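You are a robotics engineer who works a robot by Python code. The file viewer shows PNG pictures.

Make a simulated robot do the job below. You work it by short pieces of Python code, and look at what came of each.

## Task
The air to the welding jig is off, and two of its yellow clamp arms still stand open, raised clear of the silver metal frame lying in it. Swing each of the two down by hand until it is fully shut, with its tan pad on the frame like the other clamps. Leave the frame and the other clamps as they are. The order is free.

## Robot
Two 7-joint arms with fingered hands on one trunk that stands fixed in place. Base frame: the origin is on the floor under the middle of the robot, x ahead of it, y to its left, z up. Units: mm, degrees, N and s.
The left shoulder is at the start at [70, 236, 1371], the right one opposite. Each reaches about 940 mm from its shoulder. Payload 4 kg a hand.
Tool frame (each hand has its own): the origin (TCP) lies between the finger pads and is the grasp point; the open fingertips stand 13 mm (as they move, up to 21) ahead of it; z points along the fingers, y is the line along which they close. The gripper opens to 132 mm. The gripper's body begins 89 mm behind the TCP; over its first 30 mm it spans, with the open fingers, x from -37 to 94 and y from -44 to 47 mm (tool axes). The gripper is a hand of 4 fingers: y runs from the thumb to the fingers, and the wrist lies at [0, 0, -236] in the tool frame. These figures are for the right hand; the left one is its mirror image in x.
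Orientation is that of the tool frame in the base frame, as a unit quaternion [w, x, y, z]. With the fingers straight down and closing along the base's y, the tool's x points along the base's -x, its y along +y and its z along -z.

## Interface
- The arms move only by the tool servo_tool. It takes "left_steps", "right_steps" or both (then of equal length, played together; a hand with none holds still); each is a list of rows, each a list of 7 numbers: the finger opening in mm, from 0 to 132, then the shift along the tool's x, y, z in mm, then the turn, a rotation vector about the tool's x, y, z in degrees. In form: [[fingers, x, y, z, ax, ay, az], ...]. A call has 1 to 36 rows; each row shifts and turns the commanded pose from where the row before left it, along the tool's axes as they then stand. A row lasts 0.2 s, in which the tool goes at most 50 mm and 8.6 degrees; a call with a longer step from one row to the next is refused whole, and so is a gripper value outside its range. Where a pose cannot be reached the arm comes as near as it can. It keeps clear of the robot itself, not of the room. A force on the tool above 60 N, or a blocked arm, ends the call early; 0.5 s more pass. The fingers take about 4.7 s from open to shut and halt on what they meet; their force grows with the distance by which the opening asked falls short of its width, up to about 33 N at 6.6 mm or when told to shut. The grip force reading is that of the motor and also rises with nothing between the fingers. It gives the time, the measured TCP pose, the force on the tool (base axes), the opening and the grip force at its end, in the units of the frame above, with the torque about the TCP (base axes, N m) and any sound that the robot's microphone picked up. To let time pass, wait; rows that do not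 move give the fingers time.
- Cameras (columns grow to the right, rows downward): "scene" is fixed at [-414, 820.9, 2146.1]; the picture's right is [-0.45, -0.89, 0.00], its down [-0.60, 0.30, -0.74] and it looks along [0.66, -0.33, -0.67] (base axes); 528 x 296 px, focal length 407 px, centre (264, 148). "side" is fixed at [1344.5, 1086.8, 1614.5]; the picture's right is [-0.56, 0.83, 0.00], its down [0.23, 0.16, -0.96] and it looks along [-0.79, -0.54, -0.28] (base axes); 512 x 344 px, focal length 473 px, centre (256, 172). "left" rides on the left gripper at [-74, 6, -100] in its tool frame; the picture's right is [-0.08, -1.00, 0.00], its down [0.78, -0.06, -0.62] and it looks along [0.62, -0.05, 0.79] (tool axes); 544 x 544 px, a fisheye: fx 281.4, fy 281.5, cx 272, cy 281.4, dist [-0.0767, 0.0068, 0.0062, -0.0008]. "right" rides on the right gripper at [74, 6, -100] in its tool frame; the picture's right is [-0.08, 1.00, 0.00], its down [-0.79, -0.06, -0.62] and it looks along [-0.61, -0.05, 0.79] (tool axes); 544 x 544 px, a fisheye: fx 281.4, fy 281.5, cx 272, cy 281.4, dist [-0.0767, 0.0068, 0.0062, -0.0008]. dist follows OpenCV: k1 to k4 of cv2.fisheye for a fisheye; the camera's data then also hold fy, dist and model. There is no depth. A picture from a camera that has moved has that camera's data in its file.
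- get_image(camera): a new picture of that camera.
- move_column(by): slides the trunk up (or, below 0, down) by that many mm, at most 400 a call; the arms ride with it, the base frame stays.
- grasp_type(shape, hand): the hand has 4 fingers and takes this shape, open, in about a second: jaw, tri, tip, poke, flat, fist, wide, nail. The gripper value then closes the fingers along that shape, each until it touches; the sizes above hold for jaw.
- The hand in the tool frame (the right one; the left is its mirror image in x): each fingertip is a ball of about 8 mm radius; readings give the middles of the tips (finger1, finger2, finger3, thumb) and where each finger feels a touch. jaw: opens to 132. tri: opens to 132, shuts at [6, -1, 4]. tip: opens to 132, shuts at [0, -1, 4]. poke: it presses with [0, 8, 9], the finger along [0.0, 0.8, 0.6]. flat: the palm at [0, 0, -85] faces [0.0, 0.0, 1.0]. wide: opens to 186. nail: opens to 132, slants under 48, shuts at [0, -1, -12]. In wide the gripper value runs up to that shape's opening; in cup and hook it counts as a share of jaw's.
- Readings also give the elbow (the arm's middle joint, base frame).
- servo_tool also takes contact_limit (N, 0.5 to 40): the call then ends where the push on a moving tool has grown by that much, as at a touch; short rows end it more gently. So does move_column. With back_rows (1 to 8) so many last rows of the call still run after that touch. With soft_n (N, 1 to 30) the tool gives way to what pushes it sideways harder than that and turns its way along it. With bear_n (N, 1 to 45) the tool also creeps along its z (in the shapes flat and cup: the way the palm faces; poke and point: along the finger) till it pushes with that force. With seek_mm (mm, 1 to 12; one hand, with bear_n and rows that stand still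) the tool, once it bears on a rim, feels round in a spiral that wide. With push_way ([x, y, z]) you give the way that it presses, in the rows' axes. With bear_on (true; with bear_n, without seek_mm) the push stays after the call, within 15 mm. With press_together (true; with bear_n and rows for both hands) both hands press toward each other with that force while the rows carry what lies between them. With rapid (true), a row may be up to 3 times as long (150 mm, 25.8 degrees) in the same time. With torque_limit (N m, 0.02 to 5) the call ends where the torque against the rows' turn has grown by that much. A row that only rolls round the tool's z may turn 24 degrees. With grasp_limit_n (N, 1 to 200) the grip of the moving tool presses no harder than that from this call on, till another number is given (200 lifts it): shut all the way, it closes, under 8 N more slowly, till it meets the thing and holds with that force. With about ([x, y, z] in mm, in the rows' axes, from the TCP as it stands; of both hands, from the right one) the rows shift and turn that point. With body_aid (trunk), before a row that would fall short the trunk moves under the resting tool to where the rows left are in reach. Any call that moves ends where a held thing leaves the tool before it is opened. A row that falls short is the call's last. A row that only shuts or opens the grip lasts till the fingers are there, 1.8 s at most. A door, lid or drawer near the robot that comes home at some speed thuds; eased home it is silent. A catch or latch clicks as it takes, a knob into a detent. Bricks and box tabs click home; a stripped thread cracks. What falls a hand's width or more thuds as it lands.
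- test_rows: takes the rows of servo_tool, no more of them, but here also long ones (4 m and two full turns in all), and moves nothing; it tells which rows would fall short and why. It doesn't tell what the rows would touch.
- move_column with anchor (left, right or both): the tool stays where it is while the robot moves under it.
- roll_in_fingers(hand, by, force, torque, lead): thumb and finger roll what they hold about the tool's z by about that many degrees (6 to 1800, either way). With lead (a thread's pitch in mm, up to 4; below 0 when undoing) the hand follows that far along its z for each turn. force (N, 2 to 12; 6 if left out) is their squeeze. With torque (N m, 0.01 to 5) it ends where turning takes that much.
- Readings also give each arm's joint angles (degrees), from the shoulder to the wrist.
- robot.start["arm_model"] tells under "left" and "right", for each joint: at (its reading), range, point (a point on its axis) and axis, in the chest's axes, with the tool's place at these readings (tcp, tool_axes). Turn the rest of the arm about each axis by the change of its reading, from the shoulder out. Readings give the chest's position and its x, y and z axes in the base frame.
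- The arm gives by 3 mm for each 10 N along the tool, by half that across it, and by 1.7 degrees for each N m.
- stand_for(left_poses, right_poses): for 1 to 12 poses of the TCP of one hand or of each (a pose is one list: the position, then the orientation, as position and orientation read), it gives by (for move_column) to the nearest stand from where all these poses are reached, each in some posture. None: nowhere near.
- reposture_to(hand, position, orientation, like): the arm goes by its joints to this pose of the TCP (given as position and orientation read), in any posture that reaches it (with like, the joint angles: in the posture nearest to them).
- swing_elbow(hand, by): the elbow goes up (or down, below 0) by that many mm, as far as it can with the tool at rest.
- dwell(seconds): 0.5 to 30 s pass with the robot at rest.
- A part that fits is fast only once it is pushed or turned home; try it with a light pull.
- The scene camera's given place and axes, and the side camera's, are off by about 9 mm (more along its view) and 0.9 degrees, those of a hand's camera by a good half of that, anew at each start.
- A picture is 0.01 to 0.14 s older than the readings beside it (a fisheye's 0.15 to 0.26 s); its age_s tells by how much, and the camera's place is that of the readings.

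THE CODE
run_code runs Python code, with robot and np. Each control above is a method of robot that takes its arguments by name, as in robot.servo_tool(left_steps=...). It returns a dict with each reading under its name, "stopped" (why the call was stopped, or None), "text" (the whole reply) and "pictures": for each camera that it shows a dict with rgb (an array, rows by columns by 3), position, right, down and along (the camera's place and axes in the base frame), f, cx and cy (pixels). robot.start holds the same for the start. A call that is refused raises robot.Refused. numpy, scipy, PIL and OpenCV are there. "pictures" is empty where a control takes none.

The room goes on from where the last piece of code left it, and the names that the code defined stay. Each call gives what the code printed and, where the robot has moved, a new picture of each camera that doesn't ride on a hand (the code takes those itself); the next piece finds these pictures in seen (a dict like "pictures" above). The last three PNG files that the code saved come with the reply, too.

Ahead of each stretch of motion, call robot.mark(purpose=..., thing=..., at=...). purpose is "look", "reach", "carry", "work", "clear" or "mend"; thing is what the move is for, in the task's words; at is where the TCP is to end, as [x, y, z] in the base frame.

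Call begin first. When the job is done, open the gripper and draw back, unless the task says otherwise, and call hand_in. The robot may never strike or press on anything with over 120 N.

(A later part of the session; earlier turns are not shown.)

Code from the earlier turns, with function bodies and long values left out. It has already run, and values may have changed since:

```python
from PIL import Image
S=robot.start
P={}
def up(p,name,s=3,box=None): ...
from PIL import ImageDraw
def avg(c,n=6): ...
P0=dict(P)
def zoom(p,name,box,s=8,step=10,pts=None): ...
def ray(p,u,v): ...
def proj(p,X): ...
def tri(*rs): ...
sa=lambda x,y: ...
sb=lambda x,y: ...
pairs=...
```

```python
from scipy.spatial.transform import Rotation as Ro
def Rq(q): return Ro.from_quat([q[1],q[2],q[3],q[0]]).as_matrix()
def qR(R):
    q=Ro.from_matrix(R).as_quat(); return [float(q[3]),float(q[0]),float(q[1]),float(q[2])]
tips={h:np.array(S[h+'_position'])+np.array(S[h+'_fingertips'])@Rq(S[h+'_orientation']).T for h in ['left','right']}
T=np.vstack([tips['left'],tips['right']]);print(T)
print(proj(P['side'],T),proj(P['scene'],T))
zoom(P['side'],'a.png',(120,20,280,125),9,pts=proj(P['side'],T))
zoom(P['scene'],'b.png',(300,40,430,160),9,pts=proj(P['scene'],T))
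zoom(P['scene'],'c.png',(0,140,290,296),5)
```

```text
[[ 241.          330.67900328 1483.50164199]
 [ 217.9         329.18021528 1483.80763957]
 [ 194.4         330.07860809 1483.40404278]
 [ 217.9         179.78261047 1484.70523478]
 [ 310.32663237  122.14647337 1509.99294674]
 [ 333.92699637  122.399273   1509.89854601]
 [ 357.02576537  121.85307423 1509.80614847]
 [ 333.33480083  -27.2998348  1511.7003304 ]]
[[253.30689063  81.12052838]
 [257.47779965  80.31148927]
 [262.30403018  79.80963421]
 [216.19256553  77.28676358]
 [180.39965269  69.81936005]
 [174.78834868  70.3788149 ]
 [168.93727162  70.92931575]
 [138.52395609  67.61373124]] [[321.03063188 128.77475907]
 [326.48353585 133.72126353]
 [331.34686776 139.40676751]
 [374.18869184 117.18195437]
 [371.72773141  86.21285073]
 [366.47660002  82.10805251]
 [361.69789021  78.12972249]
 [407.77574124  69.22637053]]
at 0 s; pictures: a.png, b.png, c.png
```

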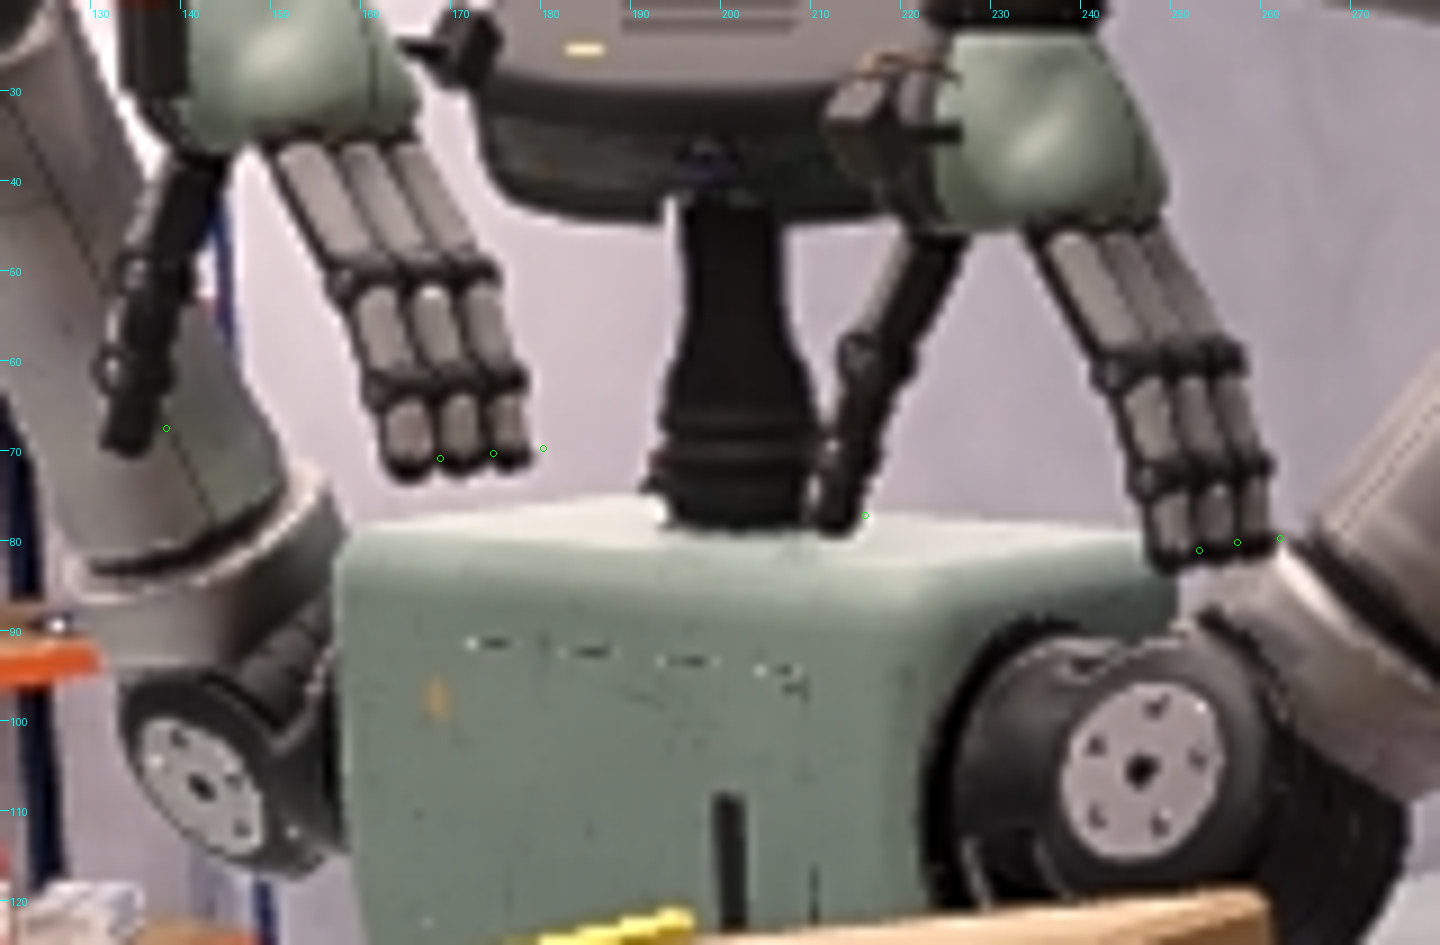

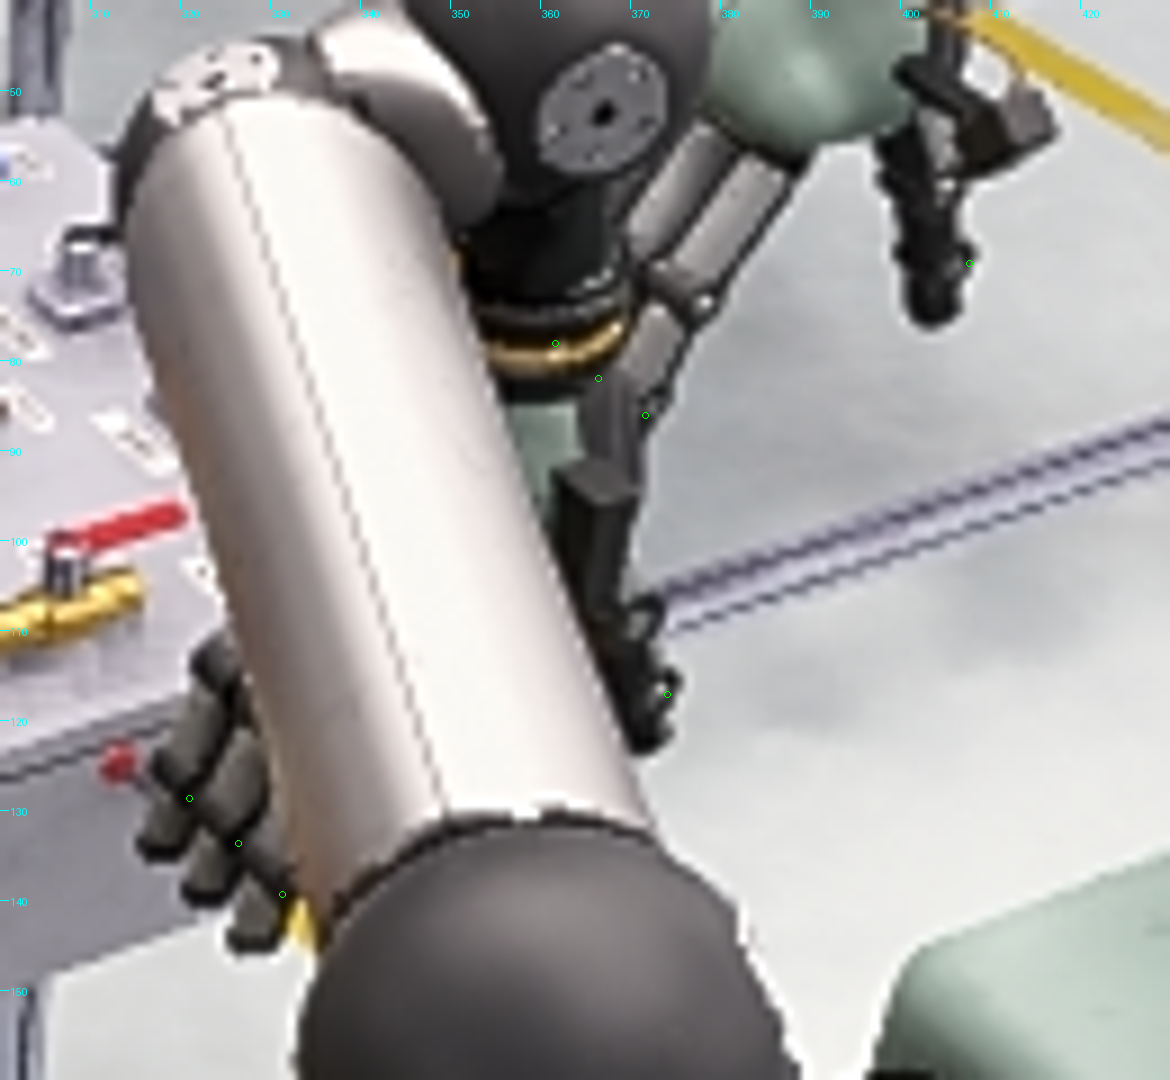

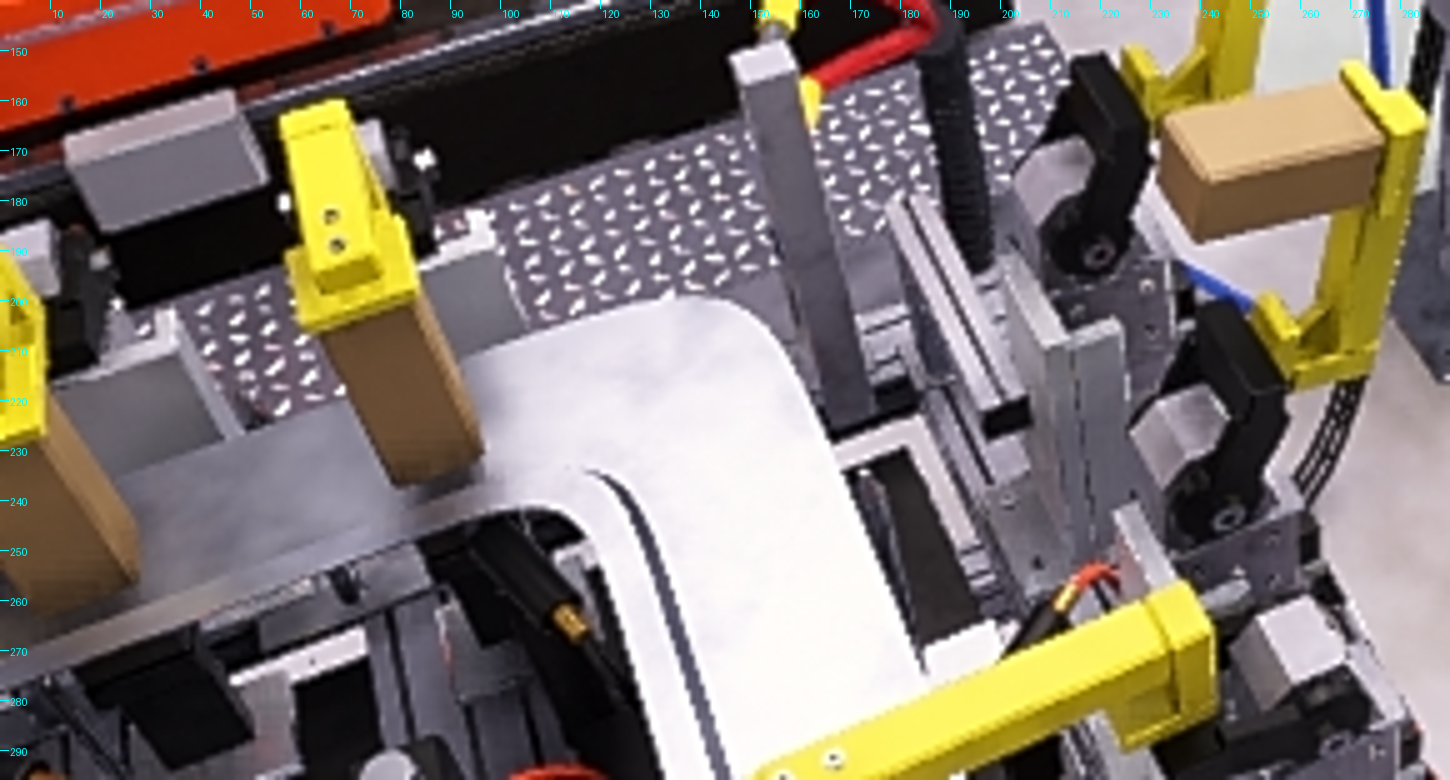

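```python
from scipy.optimize import least_squares
Z=lambda ox,oy,s:(lambda x,y:(ox+x/s,oy+y/s))
zs=Z(120,20,9);zc=Z(300,40,9);zl=Z(0,0,5);zr=Z(380,80,5);zc2=Z(0,140,5);zs2=Z(290,150,6)
known=[('side',T[i],zs(*p)) for i,p in enumerate([(1170,551),(1213,546),(1254,540),(836,517),(513,450),(461,455),(408,460),(127,435)])]
known+=[('scene',T[i],zc(*p)) for i,p in [(0,(160,836)),(1,(207,882)),(2,(253,928)),(3,(645,730)),(7,(931,303))]]
obs={k:{'scene':sa(*a),'side':sb(*b)} for k,(a,b) in pairs.items()}
obs['B top-x']['left']=zl(235,497)
obs['B bolt1']={'left':zl(890,250),'right':zr(509,546)}
obs['B bolt2']={'left':zl(908,272),'right':zr(469,516)}
obs['B tip-x']={'left':zl(866,322),'right':zr(533,508),'scene':sa(806,590)}
obs['B tip+x']={'left':zl(872,180),'right':zr(524,620),'scene':sa(778,545),'side':sb(508,320)}
obs['B elb-x']={'left':zl(970,390),'right':zr(298,350),'scene':sa(725,943)}
obs['B elb+x']={'left':zl(975,297),'right':zr(290,425),'side':sb(593,865)}
obs['A tip+x']={'scene':sa(603,112),'side':sb(70,163)}
obs['C bolt2']={'left':zl(167,860),'scene':zc2(833,759),'side':zs2(740,493)}
obs['C bolt1']={'left':zl(135,868),'scene':zc2(785,778),'side':zs2(810,509)}
obs['C elb+x']={'left':zl(492,735),'scene':zc2(1190,580),'side':zs2(247,408),'right':zr(635,218)}
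obs['C elb-x']={'left':zl(497,830),'scene':zc2(1213,625),'side':zs2(280,382),'right':zr(638,145)}
obs['C hub+x']={'left':zl(745,604),'side':zs2(88,654),'right':zr(405,200)}
obs['C hub-x']={'left':zl(712,822),'scene':zc2(1333,742)}
obs['A hub-x']={'scene':sa(347,775),'right':zr(492,760)}
cams=['scene','side','left','right']
def adj(p,v):
    q=dict(p);R=Ro.from_rotvec(np.radians(v[3:])).as_matrix()
    q['position']=p['position']+v[:3]
    for k in ['right','down','along']: q[k]=R@p[k]
    return q
def BA():
    names=list(obs)
    X0=np.array([tri(*[ray(P0[c],*uv) for c,uv in obs[n].items()])[0] for n in names])
    def f(x):
        C={c:adj(P0[c],x[6*i:6*i+6]) for i,c in enumerate(cams)};r=[]
        for i,c in enumerate(cams):
            s=1 if i<2 else .6
            r+=list(x[6*i:6*i+3]/(6*s))+list(x[6*i+3:6*i+6]/(.55*s))
        for c,X,uv in known: r+=list((proj(C[c],X)[0]-uv)/.5)
        for n,X in zip(names,x[6*len(cams):].reshape(-1,3)):
            for c,uv in obs[n].items(): r+=list((proj(C[c],X)[0]-uv)/.7)
        return np.array(r)
    s=least_squares(f,np.r_[np.zeros(6*len(cams)),X0.ravel()],loss='soft_l1',x_scale='jac')
    x=s.x;C={c:adj(P0[c],x[6*i:6*i+6]) for i,c in enumerate(cams)}
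    print(x[:6*len(cams)].reshape(-1,6).round(2))
    XX=dict(zip(names,x[6*len(cams):].reshape(-1,3)))
    for n in names: print(n,XX[n].round(1),[round(float(np.linalg.norm(proj(C[c],XX[n])[0]-uv)),1) for c,uv in obs[n].items()])
    return C,XX,x
C,XX,xb=BA()
def onx(p,uv,x,ax=0):
    o,d=ray(p,*uv);return (o+d*(x-o[ax])/d[ax]).round(1)
for n,a,b in [('A',(347,775),(465,1212)),('B',(532,1145),(817,1083))]:
    xc=(XX[n+' top+x'][0]+XX[n+' top-x'][0])/2
    for w in [45,50,55]: print(n,xc,w,onx(C['scene'],sa(*a),xc-w),onx(C['side'],sb(*b),xc+w))
```

```text
[[-9.45 -1.14  3.14 -0.13 -0.81 -0.31]
 [-3.91 -6.93 -1.97 -0.13 -0.01 -0.52]
 [-1.7  -2.7  -0.15  0.24  0.01  0.05]
 [-2.1   0.68 -0.22 -0.41  0.24  0.13]]
A top+x [ 594.8  557.1 1439.1] [0.1, 0.1]
A top-x [ 533.4  555.5 1442.2] [1.1, 0.5]
A bot-x [ 534.5  563.5 1390.1] [0.2, 0.1]
A bot+x [ 597.2  565.  1389.8] [0.5, 0.3]
A root top +x [ 596.3  383.5 1410.7] [0.2, 0.1]
A plate+x [ 601.9  375.3 1418.8] [0.4, 0.3]
A foot +x [ 584.5  462.1 1209.5] [0.4, 0.3]
B top+x [ 387.2  516.3 1333.7] [0.3, 0.2]
B top-x [ 331.5  515.8 1336.4] [2.2, 0.6, 0.5]
B bot-x [ 325.5  523.3 1285.8] [0.3, 0.3]
B bot+x [ 386.9  523.  1284.5] [0.8, 0.6]
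B root top +x [ 382.7  401.7 1314.6] [0.1, 0.1]
B foot +x [ 373.   462.1 1162.6] [0.4, 0.3]
A blk +x [ 605.9  486.1 1193.9] [0.0, 0.0]
A blk -x [ 524.6  488.5 1194.2] [0.4, 0.3]
B blk +x [ 395.9  485.6 1144.7] [0.4, 0.3]
B blk -x [ 316.2  487.2 1145.4] [0.1, 0.0]
B bolt1 [ 356.3  363.9 1288.3] [0.5, 0.7]
B bolt2 [ 355.9  368.8 1259.6] [0.1, 0.1]
B tip-x [ 338.   364.7 1297.6] [0.7, 0.6, 1.7]
B tip+x [ 373.   364.2 1303.1] [0.4, 0.5, 0.8, 0.4]
B elb-x [ 337.2  400.2 1088.1] [0.8, 0.3, 1.2]
B elb+x [ 373.7  399.  1090.1] [0.7, 0.5, 0.3]
A tip+x [ 581.2  344.1 1397.1] [0.0, 0.0]
C bolt2 [ 205.1  801.3 1129.1] [0.5, 0.5, 0.2]
C bolt1 [ 205.8  829.1 1129.4] [0.3, 0.3, 0.4]
C elb+x [ 224.   583.6 1125.7] [0.4, 0.3, 0.3, 0.1]
C elb-x [ 186.   583.7 1127.3] [0.5, 0.8, 0.3, 0.4]
C hub+x [253.6 524.8 999.8] [0.6, 0.9, 0.5]
C hub-x [ 150.3  533.9 1020.7] [0.8, 2.3]
A hub-x [ 507.9  526.3 1138.3] [7.1, 0.9]
A 564.1292363575142 45 [ 519.1  523.5 1090.5] [ 609.1  515.5 1088.2]
A 564.1292363575142 50 [ 514.1  525.1 1096.1] [ 614.1  519.3 1091.8]
A 564.1292363575142 55 [ 509.1  526.7 1101.7] [ 619.1  523.2 1095.4]
B 359.3297094894323 45 [ 314.3  518.3 1031.2] [ 404.3  520.4 1045. ]
B 359.3297094894323 50 [ 309.3  520.4 1038.8] [ 409.3  523.3 1048.1]
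B 359.3297094894323 55 [ 304.3  522.4 1046.3] [ 414.3  526.3 1051.1]
at 0 s; pictures: none, as the robot has not moved
```

```python
CL={'A':dict(x=564.5,y=523.,z=1097.,ut=325.,wt=123.,wp=-92.),'B':dict(x=355.5,y=523.,z=1047.,ut=277.,wt=113.,wp=-42.)}
def cp(n,th,u,w,dx=0):
    c=CL[n];t=np.radians(th)
    return np.array([c['x']+dx,c['y']+u*np.cos(t)-w*np.sin(t),c['z']+u*np.sin(t)+w*np.cos(t)])
def boxes(n,th):
    c=CL[n];E=[]
    for (u0,u1,w0,w1,h) in [(62,c['ut'],c['wt']-28,c['wt'],18),(c['ut']-43,c['ut']+8,c['wp'],c['wt']-40,31)]:
        V=[cp(n,th,u,w,d) for u in (u0,u1) for w in (w0,w1) for d in (-h,h)]
        E+=[(V[i],V[i^b]) for i in range(8) for b in (1,2,4) if i<i^b]
    E.append((cp(n,th,0,0,-52),cp(n,th,0,0,52)))
    return E
def overlay(p,name,E,box=None,s=3):
    im=Image.fromarray(p['rgb']); box=box or (0,0,im.width,im.height); im=im.crop(box)
    im=im.resize((im.width*s,im.height*s),Image.BICUBIC);d=ImageDraw.Draw(im)
    for a,b in E:
        q=(proj(p,np.linspace(a,b,10))-box[:2])*s; d.line([tuple(x) for x in q],fill=(0,255,255))
    im.save(name)
E=boxes('A',100)+boxes('B',100)+boxes('A',0)+boxes('B',0)
overlay(C['scene'],'a.png',E,(40,70,320,296),5);overlay(C['side'],'b.png',E,(150,100,512,344),4)
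print('post',tri(ray(C['scene'],*zc2(762,60)),ray(C['side'],783/3,900/3)))
print('D bolt',tri(ray(C['scene'],*zc2(337,244)),ray(C['side'],*zs2(984,888))))
print('C pad bottom',onx(C['side'],zs2(685,780),236),onx(C['side'],zs2(808,813),236))
def Rt(phi,opt=1):
    f=np.radians(phi);z=np.array([0,np.sin(f),-np.cos(f)]);y=np.array([opt,0,0.]);return np.c_[np.cross(y,z),y,z]
def rows_from(p,R,wps):
    rows=[]
    for g,p2,R2 in wps:
        rows.append([float(g)]+[float(v) for v in R.T@(p2-p)]+[float(v) for v in np.degrees(Ro.from_matrix(R.T@R2).as_rotvec())]);p,R=p2,R2
    return rows
p0=np.array(S['left_position']);R0=Rq(S['left_orientation'])
for opt in (1,-1):
  for n,u,al in [('B',195,0),('B',195,15),('A',235,10),('A',235,20)]:
    w=CL[n]['wt']-14
    wps=[(80,cp(n,100,u,w+70),Rt(100+al,opt))]+[(80,cp(n,t,u,w),Rt(t+al,opt)) for t in range(100,-1,-10)]
    print(opt,n,u,al,robot.test_rows(left_steps=rows_from(p0,R0,wps))['text'])
```

```text
post (array([ 735.9,  689.1, 1169.5]), [1.3, 1.3])
D bolt (array([ 630.6,  977.9, 1217. ]), [1.3, 1.3])
C pad bottom [ 236.   797.8 1008.2] [ 236.   848.8 1008.6]
1 B 195 0 left hand would fall short: row 1, 2, 3, 4, 5, 6, 7, 8, 9, 10, 11, 12 (row 1: joint 2, 5, 6 at its end (1 is at the shoulder); short by 316.0 mm and 125.0 degrees; another posture of the arm reaches the last pose; with body_aid the robot looks for a place from which the rows are in reach)
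left fingertips at the last pose, as now bent (base frame): [[428.0, 694.0, 1142.0], [428.0, 717.0, 1142.0], [428.0, 740.0, 1142.0], [278.0, 717.0, 1142.0]]
1 B 195 15 left hand would fall short: row 1, 2, 3, 4, 5, 6, 7, 8, 9, 10, 11, 12 (row 1: joint 2, 5, 6 at its end (1 is at the shoulder); short by 316.0 mm and 135.0 degrees; another posture of the arm reaches the last pose; with body_aid the robot looks for a place from which the rows are in reach)
left fingertips at the last pose, as now bent (base frame): [[428.0, 695.0, 1136.0], [428.0, 717.0, 1142.0], [428.0, 740.0, 1148.0], [278.0, 717.0, 1143.0]]
1 A 235 10 left hand would fall short: row 1, 2, 3, 4, 5, 6, 7, 8, 9, 10, 11, 12 (row 1: joint 2, 5, 6 at its end (1 is at the shoulder); short by 397.0 mm and 131.0 degrees; another posture of the arm reaches the last pose; with body_aid the robot looks for a place from which the rows are in reach)
left fingertips at the last pose, as now bent (base frame): [[637.0, 735.0, 1198.0], [637.0, 758.0, 1202.0], [637.0, 780.0, 1206.0], [487.0, 758.0, 1203.0]]
1 A 235 20 left hand would fall short: row 1, 2, 3, 4, 5, 6, 7, 8, 9, 10, 11, 12 (row 1: joint 2, 5, 6 at its end (1 is at the shoulder); short by 397.0 mm and 138.0 degrees; another posture of the arm reaches the last pose; with body_aid the robot looks for a place from which the rows are in reach)
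left fingertips at the last pose, as now bent (base frame): [[637.0, 737.0, 1194.0], [637.0, 759.0, 1202.0], [637.0, 780.0, 1210.0], [487.0, 758.0, 1203.0]]
-1 B 195 0 left hand would fall short: row 1, 2, 3, 4, 5, 6, 7, 8, 9, 10, 11, 12 (row 1: joint 2, 5, 6 at its end (1 is at the shoulder); short by 318.0 mm and 126.0 degrees; another posture of the arm reaches the last pose; with body_aid the robot looks for a place from which the rows are in reach)
left fingertips at the last pose, as now bent (base frame): [[280.0, 740.0, 1141.0], [280.0, 717.0, 1141.0], [280.0, 694.0, 1141.0], [430.0, 717.0, 1143.0]]
-1 B 195 15 left hand would fall short: row 1, 2, 3, 4, 5, 6, 7, 8, 9, 10, 11, 12 (row 1: joint 2, 5, 6 at its end (1 is at the shoulder); short by 318.0 mm and 135.0 degrees; another posture of the arm reaches the last pose; with body_aid the robot looks for a place from which the rows are in reach)
left fingertips at the last pose, as now bent (base frame): [[280.0, 740.0, 1148.0], [280.0, 717.0, 1142.0], [280.0, 695.0, 1136.0], [430.0, 717.0, 1143.0]]
-1 A 235 10 left hand would fall short: row 1, 2, 3, 4, 5, 6, 7, 8, 9, 10, 11, 12 (row 1: joint 2, 5, 6 at its end (1 is at the shoulder); short by 399.0 mm and 132.0 degrees; another posture of the arm reaches the last pose; with body_aid the robot looks for a place from which the rows are in reach)
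left fingertips at the last pose, as now bent (base frame): [[489.0, 780.0, 1206.0], [489.0, 758.0, 1202.0], [489.0, 735.0, 1198.0], [639.0, 758.0, 1203.0]]
-1 A 235 20 left hand would fall short: row 1, 2, 3, 4, 5, 6, 7, 8, 9, 10, 11, 12 (row 1: joint 2, 5, 6 at its end (1 is at the shoulder); short by 399.0 mm and 139.0 degrees; another posture of the arm reaches the last pose; with body_aid the robot looks for a place from which the rows are in reach)
left fingertips at the last pose, as now bent (base frame): [[489.0, 780.0, 1210.0], [489.0, 759.0, 1202.0], [489.0, 737.0, 1194.0], [639.0, 758.0, 1203.0]]
at 0 s; pictures: scene, side, a.png, b.png
```

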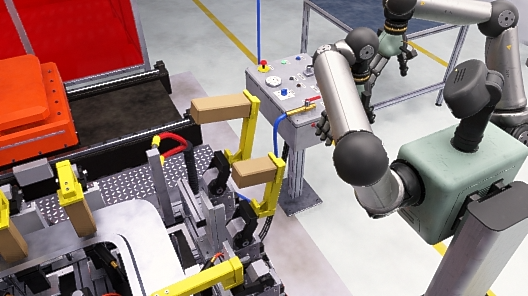

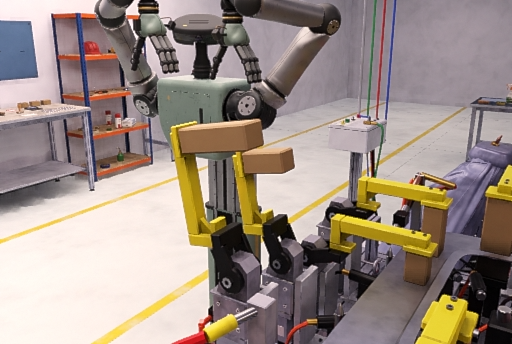

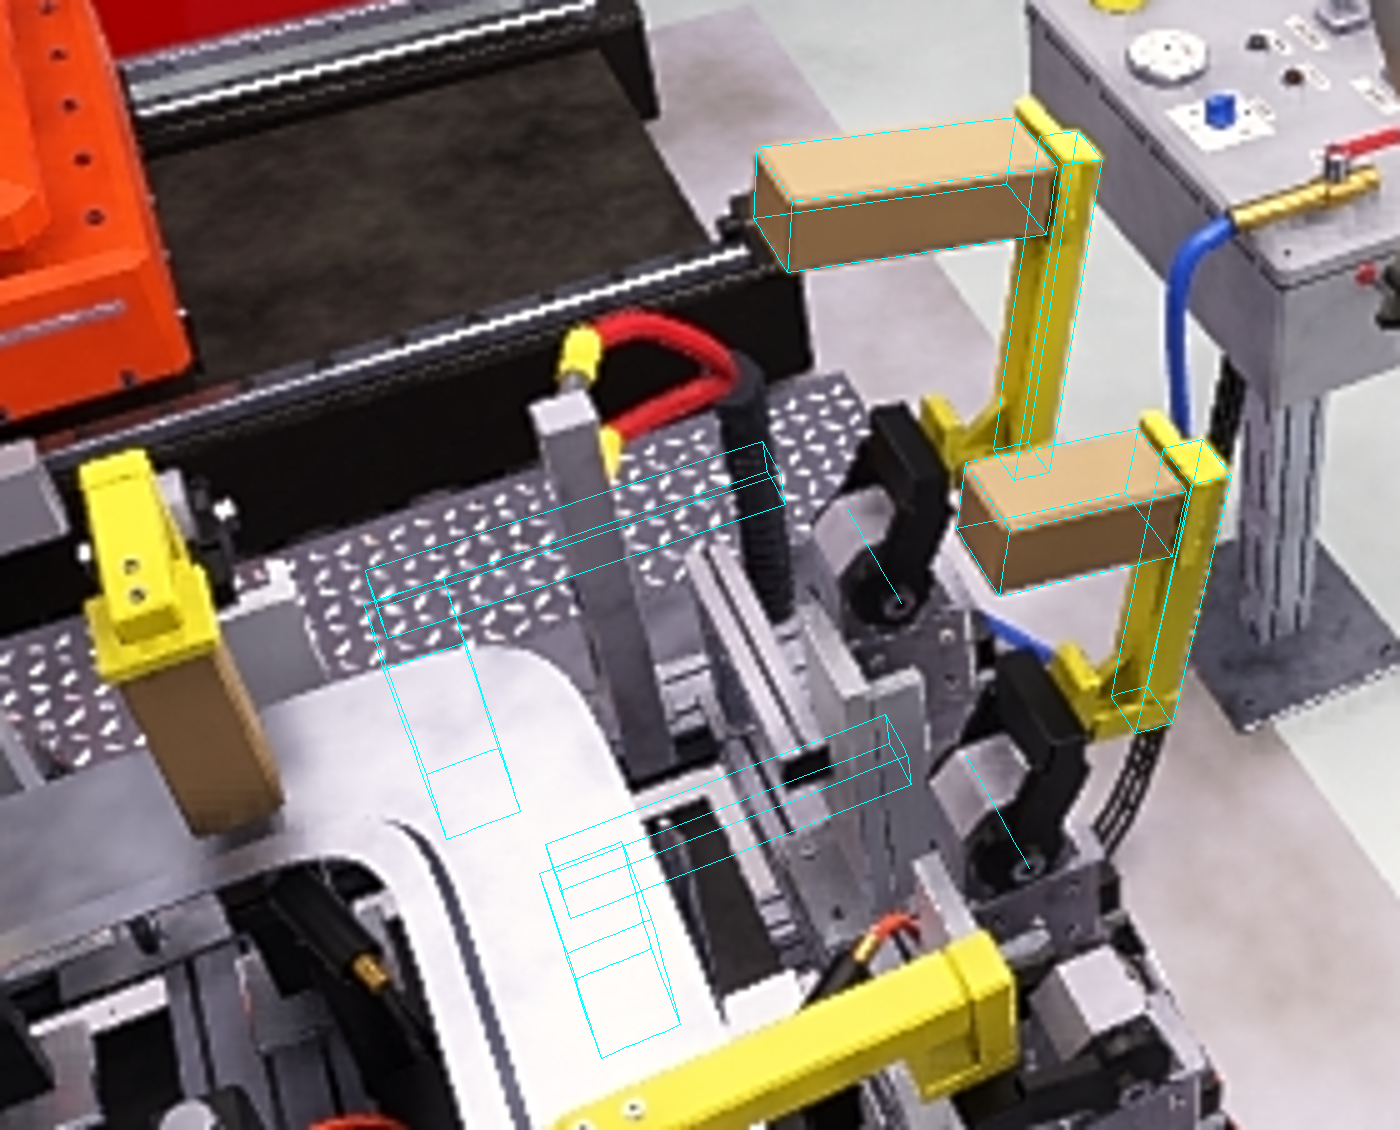

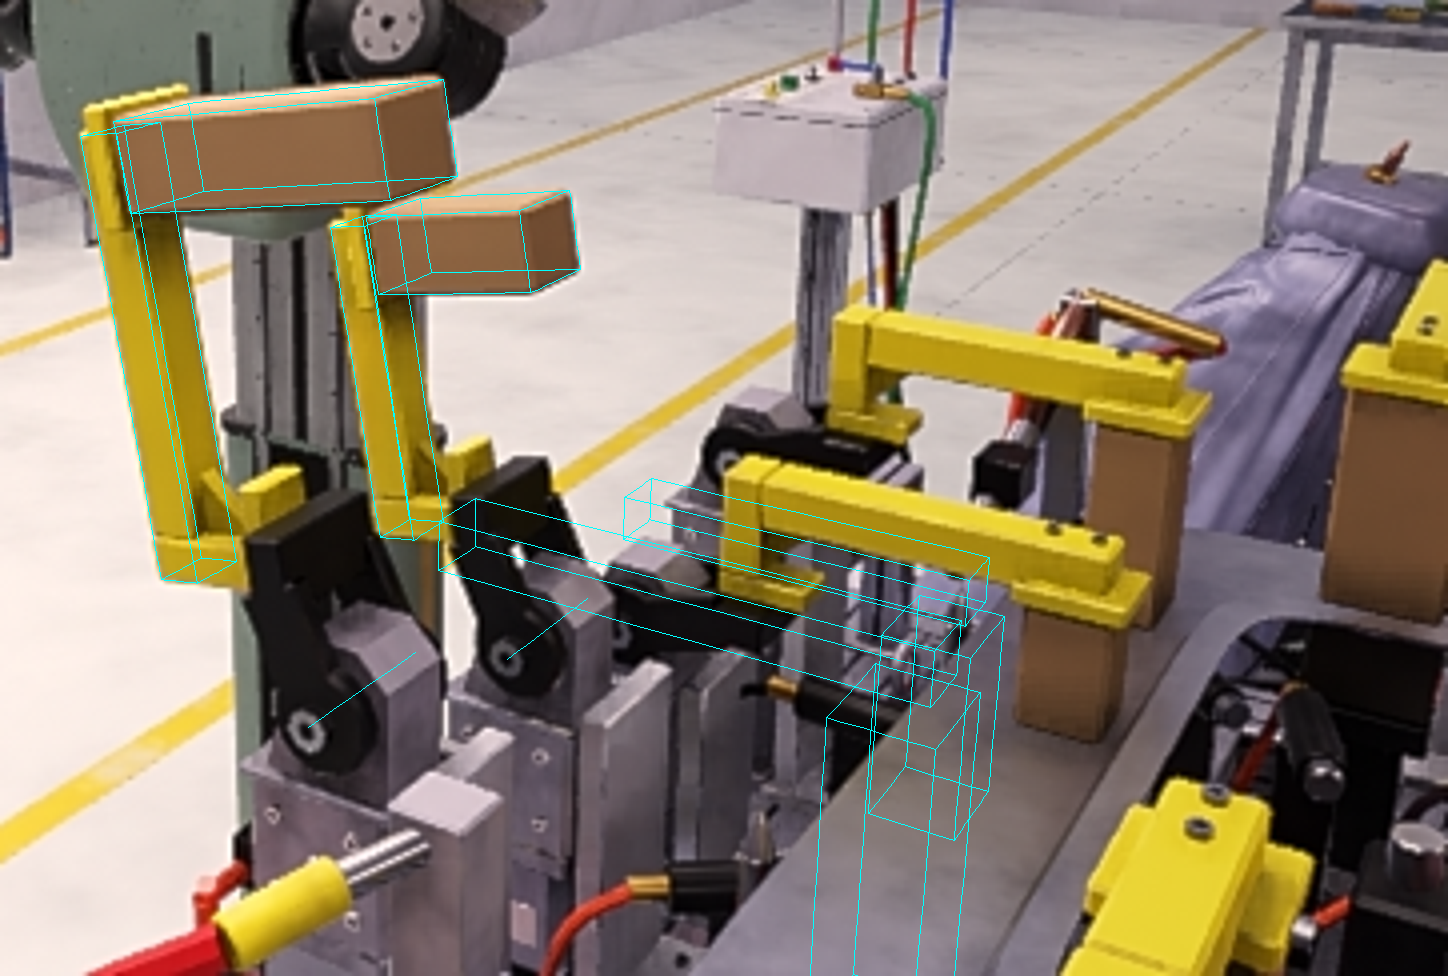

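```python
AM=S['arm_model'];CH=np.array(S['chest position']);CA=np.array(S['chest axes']).T
def rodr(a,t):
    K=np.array([[0,-a[2],a[1]],[a[2],0,-a[0]],[-a[1],a[0],0]]);return np.eye(3)+np.sin(t)*K+(1-np.cos(t))*K@K
MM={h:dict(at=np.array(AM[h]['at']),pt=np.array(AM[h]['point']),ax=np.array([a/np.linalg.norm(a) for a in np.array(AM[h]['axis'])]),rg=np.array(AM[h]['range']),tcp=np.array(AM[h]['tcp']),R=np.array(AM[h]['tool_axes']).T) for h in AM}
def fk(q,h='left',dz=0):
    m=MM[h];R=CA.copy();t=CH+[0,0,dz];pts=[];axs=[]
    for i in range(7):
        pts.append(R@m['pt'][i]+t);axs.append(R@m['ax'][i])
        Ri=rodr(m['ax'][i],np.radians(q[i]-m['at'][i]));t=t+R@(m['pt'][i]-Ri@m['pt'][i]);R=R@Ri
    return R@m['tcp']+t,R@m['R'],np.array(pts),np.array(axs)
def ik(p,R,q0,h='left',dz=0,it=60,cen=0.03):
    m=MM[h];q=np.array(q0,float);lo,hi=m['rg'].T;mid=(lo+hi)/2;hw=(hi-lo)/2
    for k in range(it):
        pp,RR,pts,axs=fk(q,h,dz)
        e=np.r_[(p-pp)/300,Ro.from_matrix(R@RR.T).as_rotvec()]
        J=np.vstack([np.cross(axs,pp-pts).T/300,axs.T]);free=np.ones(7)
        for _ in range(3):
            Jf=J*free;Ji=Jf.T@np.linalg.inv(Jf@Jf.T+1e-3*np.eye(6))
            g=-((q-mid)/hw)**5*cen*free*(k<it-5)
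            dq=np.degrees(Ji@e+g-Ji@Jf@g)
            bad=((q<=lo)&(dq<0))|((q>=hi)&(dq>0))
            if not bad.any():break
            free[bad]=0
        dq*=min(1,15/max(abs(dq).max(),1e-9));q=np.clip(q+dq,lo,hi)
    return q,np.linalg.norm(e[:3])*300,np.degrees(np.linalg.norm(e[3:]))
np.set_printoptions(suppress=True,linewidth=200,precision=1)
print(fk(MM['left']['at'])[0],fk(MM['left']['at'])[2])
rng=np.random.default_rng(0)
def sols(p,R,h='left',n=14,dz=0):
    out=[]
    for i in range(n):
        q,a,b=ik(p,R,rng.uniform(*MM[h]['rg'].T),h,dz,cen=.15)
        if a<2 and b<1 and all(abs(q-o).max()>30 for o in out): out.append(q)
    return out
import time;t=time.time()
for n,u,al in [('B',195,0),('A',235,15)]:
  for th in (100,50,0):
    for q in sols(cp(n,th,u,CL[n]['wt']-14),Rt(th+al,1)): print(n,th,q,fk(q)[2][3])
print(time.time()-t)
```

```text
[ 215.2  254.3 1490.2] [[  69.8  162.3 1371.2]
 [  69.8  235.5 1371.2]
 [  33.9  293.5 1450. ]
 [ -22.8  424.  1649.6]
 [ 236.7  322.9 1693. ]
 [ 215.   255.3 1726.5]
 [ 215.1  255.2 1671.5]]
B 100 [  -2.5  -22.7  -15.7  127.5   80.    34.8 -132.6] [  86.    93.9 1052.9]
B 50 [ 69.7 -23.   44.4 132.5  81.1  -0.8 167.7] [ 385.5  120.  1278.3]
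B 0 [-11.2 123.6 -26.4  79.2 -56.5  39.3  86.6] [ 132.4  532.7 1542.7]
B 0 [139.1  31.6 117.1  83.1  35.3  45.8 142. ] [ 264.9  441.4 1574.2]
A 100 [  33.1  -21.4    0.4   84.9   76.1   42.7 -126.1] [ 272.9  108.9 1117.5]
A 50 [131.  -20.1 138.8  94.9 -24.6  30.5 152.2] [ 336.8  135.5 1572.1]
A 50 [  73.6  -15.9   37.6   86.4   77.1    8.5 -155. ] [ 402.3  158.6 1299.3]
A 0 [ 82.9  48.6   2.   21.3 -51.3 -98.5   2.2] [ 301.   496.6 1374.1]
A 0 [ 106.7   45.   144.6    9.4   56.5   74.2 -172. ] [ 300.   494.1 1413.4]
A 0 [-58.8 144.3 -19.1  38.9 -27.3  63.6 114.3] [ 321.2  446.7 1488.7]
A 0 [  66.7   44.8    4.9   43.3    1.9 -106.4  -44.6] [ 306.7  482.3 1303.2]
1.2649152278900146
at 0 s; pictures: none, as the robot has not moved
```

```python
def Rp(phi):
    f=np.radians(phi);z=np.array([0,np.sin(f),-np.cos(f)]);x=np.array([-1,0,0.]);return np.c_[x,np.cross(z,x),z]
TIP=np.array([0,8,5.])
def push_pose(n,th,phi,gap=0,du=27):
    R=Rp(phi);return cp(n,th,CL[n]['ut']-du,CL[n]['wt']+8+gap)-R@TIP,R
for n,f0,f1 in [('B',55,15),('A',55,30)]:
  for th in (100,50,0):
    p,R=push_pose(n,th,f1+(f0-f1)*th/100,gap=25 if th==100 else 0)
    print(n,th,p)
    for q in sols(p,R,n=25): print('   ',q,fk(q)[2][3])
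for f0 in (20,40,55):
    wps=[(0,*push_pose('B',100,f0,25))]+[(0,*push_pose('B',t,15+(f0-15)*t/100)) for t in range(100,-1,-20)]
    print(f0,robot.test_rows(left_steps=rows_from(p0,R0,wps))['text'])
```

```text
B 100 [ 355.5  327.1 1264.2]
    [ 153.2    1.2 -139.5  137.5  -80.5   35.9  -91.9] [ 248.2  222.6 1670.7]
B 50 [ 355.5  581.6 1315.8]
    [ 107.6  -22.4   68.5  122.1   69.1   18.5 -113.9] [ 383.   130.  1482.7]
    [ 145.7  -23.   112.9  124.9   21.2   27.  -125.5] [ 266.5  126.4 1637.7]
B 0 [ 355.5  764.  1170.8]
    [ -24.4  144.4  -47.2   88.4  -14.1   35.9 -156.4] [ 200.5  456.3 1607.4]
    [ 120.1   22.2   99.    82.9   56.6   24.6 -114.9] [ 340.3  395.6 1522.3]
    [ -1.4 114.9 -16.8  78.4 -74.1  13.3 169.3] [ 103.1  554.5 1508.2]
A 100 [ 564.5  308.9 1359.7]
A 50 [ 564.5  604.9 1407.8]
    [119.2 -13.6  88.1  73.   60.2  40.3 -82.7] [ 370.5  184.4 1540.4]
A 0 [ 564.5  811.6 1228.3]
    [111.4  32.9 115.5  28.6  47.9  50.4 -87.9] [ 332.1  447.8 1459.4]
    [ -59.4  147.   -26.2   41.   -25.4   52.1 -152.5] [ 328.4  436.3 1491.5]
    [ 85.9  52.1 -21.1  22.6 -52.9 -84.9  97.5] [ 293.6  502.7 1384.4]
    [ 65.7  48.7  -5.2  44.5   4.5 -96.9  45.4] [ 293.5  494.6 1304.4]
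    [ 75.6  43.7 -14.7  30.5  45.9 -90.6   8.3] [ 325.8  469.9 1336.7]
20 left hand would fall short: row 1, 2, 3, 4, 5, 6, 7 (row 1: joint 2, 5, 6 at its end (1 is at the shoulder); short by 267.0 mm and 20.0 degrees; another posture of the arm reaches the last pose; with body_aid the robot looks for a place from which the rows are in reach)
left fingertips at the last pose, as now bent (base frame): [[377.0, 835.0, 1186.0], [354.0, 835.0, 1186.0], [331.0, 835.0, 1186.0], [354.0, 690.0, 1148.0]]
40 left hand would fall short: row 1, 2, 3, 4, 5, 6, 7 (row 1: joint 2, 5, 6 at its end (1 is at the shoulder); short by 270.0 mm and 41.0 degrees; another posture of the arm reaches the last pose; with body_aid the robot looks for a place from which the rows are in reach)
left fingertips at the last pose, as now bent (base frame): [[377.0, 835.0, 1186.0], [354.0, 835.0, 1186.0], [331.0, 835.0, 1186.0], [354.0, 690.0, 1148.0]]
55 left hand would fall short: row 1, 2, 3, 4, 5, 6, 7 (row 1: joint 2, 5, 6 at its end (1 is at the shoulder); short by 272.0 mm and 55.0 degrees; another posture of the arm reaches the last pose; with body_aid the robot looks for a place from which the rows are in reach)
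left fingertips at the last pose, as now bent (base frame): [[377.0, 835.0, 1186.0], [354.0, 835.0, 1186.0], [331.0, 835.0, 1186.0], [354.0, 690.0, 1148.0]]
at 0 s; pictures: scene, side
```

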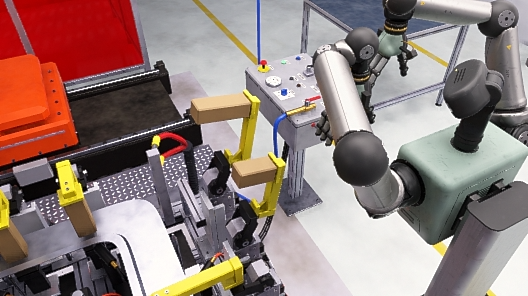

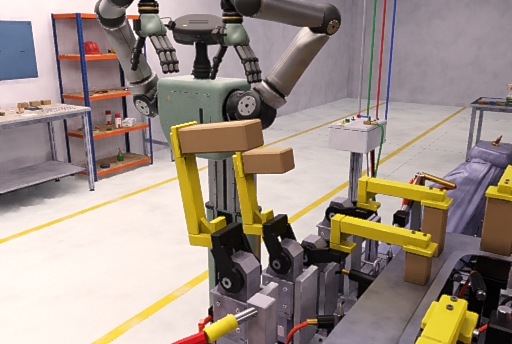

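```python
def Rg(phi,psi,roll):
    # lean toward +y (phi), lean toward +x (psi), roll about tool z
    return Rp(phi)@Ro.from_euler('y',-psi,degrees=True).as_matrix()@Ro.from_euler('z',roll,degrees=True).as_matrix()
print(Rg(0,20,0),Rg(0,0,90))
lo,hi=MM['left']['rg'].T
def best(p,R,dz=0,q0=np.array([-25,135,-30,100,-40,40,0.]),free7=True):
    def f(q):
        pp,RR,pts,axs=fk(q,dz=dz)
        return np.r_[(pp-p),300*(RR[:,2]-R[:,2]),2*np.exp(-(q-lo)/12)[:6],2*np.exp(-(hi-q)/12)[:6],q[6]*.001]
    s=least_squares(f,q0,bounds=(lo,hi));q=s.x;RR=fk(q,dz=dz)[1]
    q[6]-=np.degrees(Ro.from_matrix(RR.T@R).as_rotvec()[2])
    return q,np.linalg.norm(s.fun[:6])
for n,th in [('B',100),('B',50),('B',0),('A',100),('A',50),('A',0)]:
    for phi,psi in [(0,0),(15,0),(30,0),(15,25),(30,25),(45,25),(45,45)]:
        p=cp(n,th,CL[n]['ut']-27,CL[n]['wt']+(45 if th==100 else 8))
        q,e=best(p,Rg(phi,psi,0));print(n,th,phi,psi,q,round(e,1),fk(q)[2][3])
```

```text
[[-0.9  0.   0.3]
 [ 0.   1.   0. ]
 [-0.3  0.  -0.9]] [[-0.  1.  0.]
 [ 1.  0.  0.]
 [ 0.  0. -1.]]
B 100 0 0 [  -0.9  132.7   22.7  133.6  -68.3   42.6 -118.6] 0.0 [ 102.6  482.7 1615.1]
B 100 15 0 [ -10.9  140.8   35.3  136.2  -75.5   38.4 -111.3] 0.0 [ 147.9  440.8 1642.1]
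B 100 30 0 [ -20.1  147.    45.2  139.2  -84.    34.5 -104.1] 13.6 [ 194.6  406.  1648.7]
B 100 15 25 [ -10.5  125.3   47.3  144.   -84.    22.9 -109.5] 46.4 [ 130.5  505.6 1583.3]
B 100 30 25 [-18.2 144.7  50.3 144.  -84.   21.4 259.5] 55.1 [ 181.5  416.7 1647.5]
B 100 45 25 [-17.2 147.   44.9 144.  -84.   16.8 253.2] 81.3 [ 180.6  406.1 1654.5]
B 100 45 45 [-18.9 147.   47.2 144.  -84.    5.  252. ] 128.3 [ 188.4  405.4 1651.8]
B 50 0 0 [   4.3  140.1  -17.    95.4  -73.6   48.6 -177.1] 0.0 [  80.1  465.6 1633.2]
B 50 15 0 [   7.2  140.7  -11.8  106.6  -75.5   32.7 -167. ] 0.0 [  67.1  460.5 1637.7]
B 50 30 0 [   5.4  142.4   -7.   116.8  -77.9   18.9 -156.2] 0.0 [  74.9  450.4 1645.9]
B 50 15 25 [  42.9  132.3  -28.6  121.5  -67.3   17.8 -166.5] 0.0 [ -61.6  502.5 1553.1]
B 50 30 25 [  40.   133.4  -24.7  131.5  -69.3    2.9 -162. ] 0.0 [ -55.8  496.7 1565.2]
B 50 45 25 [  31.7  135.3  -20.1  140.4  -71.8  -12.7 -154.4] 0.0 [ -30.9  487.6 1590.2]
B 50 45 45 [ 95.3 125.  -59.4 144.  -76.1 -21.1 174.6] 1.2 [-108.2  535.4 1370.7]
B 0 0 0 [-22.9 124.7 -25.4  63.1 -54.8  50.6 169.3] 0.0 [ 168.4  528.8 1532.2]
B 0 15 0 [ -8.8 124.3 -26.3  80.4 -57.9  24.3 176.6] 0.0 [ 125.8  530.3 1549. ]
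B 0 30 0 [  -4.2  124.4  -26.7   93.6  -59.5    2.5 -174.5] 0.0 [ 111.1  530.  1553.4]
B 0 15 25 [ 45.6 118.4 -59.5  92.8 -49.8  11.4 166.2] 0.0 [ -20.   554.  1481.4]
B 0 30 25 [ 57.9 119.  -67.2 104.4 -50.  -10.5 163.4] 0.0 [ -45.   553.3 1457.7]
B 0 45 25 [ 70.4 118.9 -78.4 113.1 -47.3 -32.2 157. ] 0.0 [ -60.6  554.6 1424.4]
B 0 45 45 [ 53.8 128.3 -90.  112.6   0.8 -14.3 145. ] 0.0 [ -84.3  527.5 1483.8]
A 100 0 0 [ -32.3  147.    44.3   84.7  -84.    44.9 -143.5] 29.4 [ 250.6  406.3 1615.7]
A 100 15 0 [-30.  147.   45.   94.9 -84.   34.  223. ] 63.1 [ 240.9  406.1 1622.8]
A 100 30 0 [ -28.1  147.    43.9  103.6  -84.    24.3 -132.1] 102.9 [ 232.6  406.5 1627.9]
A 100 15 25 [ -24.8  144.6   47.4  107.2  -77.3   18.7 -125.8] 0.1 [ 213.2  418.  1631.6]
A 100 30 25 [-27.5 147.   50.3 111.7 -84.    9.6 233.8] 24.5 [ 228.3  404.4 1631.9]
A 100 45 25 [-25.9 147.   46.7 118.3 -84.    1.1 231.5] 70.0 [ 221.6  405.5 1635.2]
A 100 45 45 [-26.3 147.   48.9 128.8 -84.  -14.2 240.3] 18.6 [ 223.2  404.9 1634.7]
A 50 0 0 [ -33.8  147.     5.2   46.9  -84.    59.7 -192.9] 60.5 [ 258.8  422.3 1597.1]
A 50 15 0 [-31.3 147.   12.6  54.7 -84.   40.2 173.4] 44.8 [ 249.   419.  1607.6]
A 50 30 0 [ -29.5  147.    16.8   64.6  -84.    23.1 -178.5] 36.6 [ 241.8  417.1 1614.3]
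A 50 15 25 [ -13.2  135.3   13.1   74.3  -68.6   28.5 -173.4] 0.0 [ 157.1  474.7 1609.5]
A 50 30 25 [ -11.5  135.5   15.    85.4  -70.4   11.4 -170.4] 0.0 [ 150.1  473.2 1613.5]
A 50 45 25 [ -12.5  136.8   15.8   94.8  -72.6   -4.3 -166.7] 0.0 [ 155.4  467.1 1617.6]
A 50 45 45 [   9.7  121.1    2.8  108.6  -57.9  -16.9 -177.9] 0.0 [  70.3  532.3 1554.4]
A 0 0 0 [-66.  132.5 -18.1  17.2   1.1  82.8 220.8] 50.9 [ 289.8  498.1 1436.6]
A 0 15 0 [ -66.   137.7  -27.7   21.4    1.8   73.4 -135.4] 16.2 [ 306.9  480.1 1446.4]
A 0 30 0 [ -62.2  145.1  -22.9   35.3  -29.5   53.6 -157.1] 0.1 [ 329.1  444.4 1475.1]
A 0 15 25 [ -41.5  124.4    0.3   45.1  -35.7   40.1 -179.3] 0.0 [ 223.6  521.9 1497.5]
A 0 30 25 [-32.4 116.8  11.9  60.4 -48.3   7.7 167.9] 0.0 [ 182.7  542.7 1491.7]
A 0 45 25 [-27.9 112.   12.3  73.1 -47.9 -16.3 164.7] 0.0 [ 160.4  555.2 1477.2]
A 0 45 45 [ 51.1  96.4 -53.7  80.8 -31.2 -15.7 140. ] 0.0 [  70.7  583.5 1394.3]
at 0 s; pictures: none, as the robot has not moved
```

```python
qs=np.array(S['left_joint angles'])
for p in ([345,300,1410],[350,305,1370],[352,310,1270]):
    for phi,psi in [(0,0),(10,0),(20,0),(0,10),(10,10),(20,10),(20,-10),(10,20)]:
        q,e=best(np.array(p,float),Rg(phi,psi,-90));print(p,phi,psi,q,round(e,1))
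for p in ([560,290,1365],):
    for phi in (10,15,20,25,30):
      for psi in (30,40,50):
        q,e=best(np.array(p,float),Rg(phi,psi,-90));print(p,phi,psi,q,round(e,1))
for p in ([565,795,1232],):
    for phi in (0,10):
      for psi in (30,40):
        q,e=best(np.array(p,float),Rg(phi,psi,-90));print(p,phi,psi,q,round(e,1))
q1,e=best(np.array([345,300,1410.]),Rg(5,10,-90))
for s in np.linspace(0,1,11):
    p,R,pts,_=fk(qs+(q1-qs)*s);print(round(s,1),p,R[:,2],pts[3],pts[5])
```

```text
[345, 300, 1410] 0 0 [  6.7 147.   28.4 118.  -80.2  64.7 -43.5] 0.1
[345, 300, 1410] 10 0 [  4.1 147.   35.5 122.4 -84.   58.8 -39.2] 17.9
[345, 300, 1410] 20 0 [  3.7 147.   39.3 128.7 -84.   53.6 -33.4] 45.3
[345, 300, 1410] 0 10 [ 14.4 140.9  29.4 125.2 -74.7  58.1 -34. ] 0.0
[345, 300, 1410] 10 10 [ 10.2 146.   35.6 126.5 -79.6  55.1 -34.3] 0.1
[345, 300, 1410] 20 10 [  6.7 147.   42.3 130.6 -84.   50.4 -31.8] 16.2
[345, 300, 1410] 20 -10 [  0.  147.   37.2 127.3 -84.   57.  -34.3] 73.9
[345, 300, 1410] 10 20 [ 17.4 140.9  36.2 133.8 -75.1  49.1 -27.3] 0.0
[350, 305, 1370] 0 0 [  4.8 142.   28.3 123.4 -75.7  59.  -36.7] 0.0
[350, 305, 1370] 10 0 [  0.7 147.   34.5 124.6 -80.8  55.8 -35.5] 0.1
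[350, 305, 1370] 20 0 [ -2.  147.   40.5 129.8 -84.   50.5 -30.4] 22.9
[350, 305, 1370] 0 10 [ 13.1 136.8  27.8 130.6 -71.4  52.3 -29.2] 0.0
[350, 305, 1370] 10 10 [  7.8 141.9  35.3 132.1 -76.1  49.6 -28.1] 0.0
[350, 305, 1370] 20 10 [  2.1 147.   42.6 133.5 -81.7  47.  -26.5] 0.1
[350, 305, 1370] 20 -10 [ -5.2 147.   37.6 127.8 -84.   53.9 -31.9] 50.9
[350, 305, 1370] 10 20 [ 15.3 137.4  35.  139.5 -72.4  43.4 -22.2] 0.0
[352, 310, 1270] 0 0 [ -1.9 132.8  26.2 134.6 -68.3  43.6 -25.6] 0.0
[352, 310, 1270] 10 0 [ -8.5 138.4  34.8 136.1 -73.2  41.2 -21.1] 0.0
[352, 310, 1270] 20 0 [-15.2 144.7  42.4 137.1 -78.6  39.2 -16.5] 0.0
[352, 310, 1270] 0 10 [  7.3 128.5  23.2 142.1 -66.   36.2 -20.9] 0.1
[352, 310, 1270] 10 10 [ -1.4 134.6  34.  143.9 -70.3  34.1 -15.9] 0.1
[352, 310, 1270] 20 10 [-16.6 137.3  51.5 144.  -83.6  32.3 -11.6] 4.0
[352, 310, 1270] 20 -10 [-21.7 147.   42.3 129.2 -84.   45.  -23.2] 2.1
[352, 310, 1270] 10 20 [-11.2 123.4  50.4 144.  -84.   28.3 -17.6] 29.6
[560, 290, 1365] 10 30 [-22.1 140.2  48.2 112.8 -73.   16.3 -30.6] 0.0
[560, 290, 1365] 10 40 [-18.7 135.3  46.7 122.2 -68.9   5.2 -26. ] 0.0
[560, 290, 1365] 10 50 [-16.3 130.8  44.5 130.6 -65.6  -7.2 -23.2] 0.0
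[560, 290, 1365] 15 30 [-23.3 143.1  49.3 112.9 -75.9  14.4 -30.8] 0.0
[560, 290, 1365] 15 40 [-20.1 138.3  48.  122.5 -71.7   3.6 -26.2] 0.0
[560, 290, 1365] 15 50 [-17.8 133.8  45.8 130.8 -68.3  -8.5 -23.3] 0.0
[560, 290, 1365] 20 30 [-24.6 146.1  50.3 113.1 -78.8  12.6 -30.9] 0.1
[560, 290, 1365] 20 40 [-21.5 141.3  49.2 122.7 -74.6   2.1 -26.2] 0.0
[560, 290, 1365] 20 50 [-19.2 136.9  47.  131.1 -71.   -9.8 -23.2] 0.0
[560, 290, 1365] 25 30 [-27.8 147.   54.1 113.3 -84.    9.3 -31.5] 3.2
[560, 290, 1365] 25 40 [-23.  144.3  50.2 122.8 -77.5   0.6 -26.2] 0.1
[560, 290, 1365] 25 50 [-20.7 139.9  48.  131.3 -73.9 -11.1 -23.1] 0.0
[560, 290, 1365] 30 30 [-27.1 147.   52.9 115.7 -84.    6.8 -32.2] 18.5
[560, 290, 1365] 30 40 [-24.9 147.   51.5 123.  -80.9  -1.1 -26.1] 0.1
[560, 290, 1365] 30 50 [-22.2 143.   48.9 131.5 -76.8 -12.4 -22.8] 0.1
[565, 795, 1232] 0 30 [-40.3 122.9  -8.5  42.9 -15.   56.8 -69.8] 0.0
[565, 795, 1232] 0 40 [-28.8 113.1   0.8  50.4 -28.9  44.5 -86.4] 0.0
[565, 795, 1232] 10 30 [-33.8 118.8   6.   50.9 -41.8  36.  -94.1] 0.0
[565, 795, 1232] 10 40 [-19.4 109.1   3.6  59.3 -39.5  26.9 -98.9] 0.0
0.0 [ 215.4  254.4 1490.3] [ 0. -0. -1.] [ -22.7  424.1 1649.7] [ 215.3  255.5 1726.6]
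0.1 [ 205.8  225.8 1488.9] [-0.1 -0.1 -1. ] [ -16.9  424.5 1651.2] [ 236.7  241.9 1722.7]
0.2 [ 207.   196.7 1487.8] [-0.2 -0.2 -1. ] [ -11.1  424.9 1652.7] [ 257.8  232.6 1715.8]
0.3 [ 219.   170.9 1484.8] [-0.2 -0.2 -0.9] [  -5.4  425.4 1653.9] [ 277.3  227.9 1706.6]
0.4 [ 240.1  152.6 1478.2] [-0.2 -0.3 -0.9] [   0.3  425.8 1655.1] [ 294.   227.5 1695.8]
0.5 [ 267.3  145.  1467.7] [-0.2 -0.4 -0.9] [   6.   426.3 1656.1] [ 307.2  231.2 1684.1]
0.6 [ 296.4  150.7 1453.9] [-0.1 -0.4 -0.9] [  11.7  426.8 1657. ] [ 316.1  238.2 1672.5]
0.7 [ 322.9  170.6 1438.5] [ 0.  -0.3 -0.9] [  17.3  427.3 1657.8] [ 320.3  247.6 1661.8]
0.8 [ 342.2  203.9 1424. ] [ 0.1 -0.2 -1. ] [  22.9  427.8 1658.4] [ 319.5  258.4 1652.8]
0.9 [ 350.5  248.4 1413.5] [ 0.2 -0.1 -1. ] [  28.5  428.3 1658.9] [ 313.9  269.5 1646. ]
1.0 [ 345.   299.9 1410. ] [ 0.2  0.1 -1. ] [  34.   428.9 1659.2] [ 303.9  279.8 1641.8]
at 0 s; pictures: none, as the robot has not moved
```

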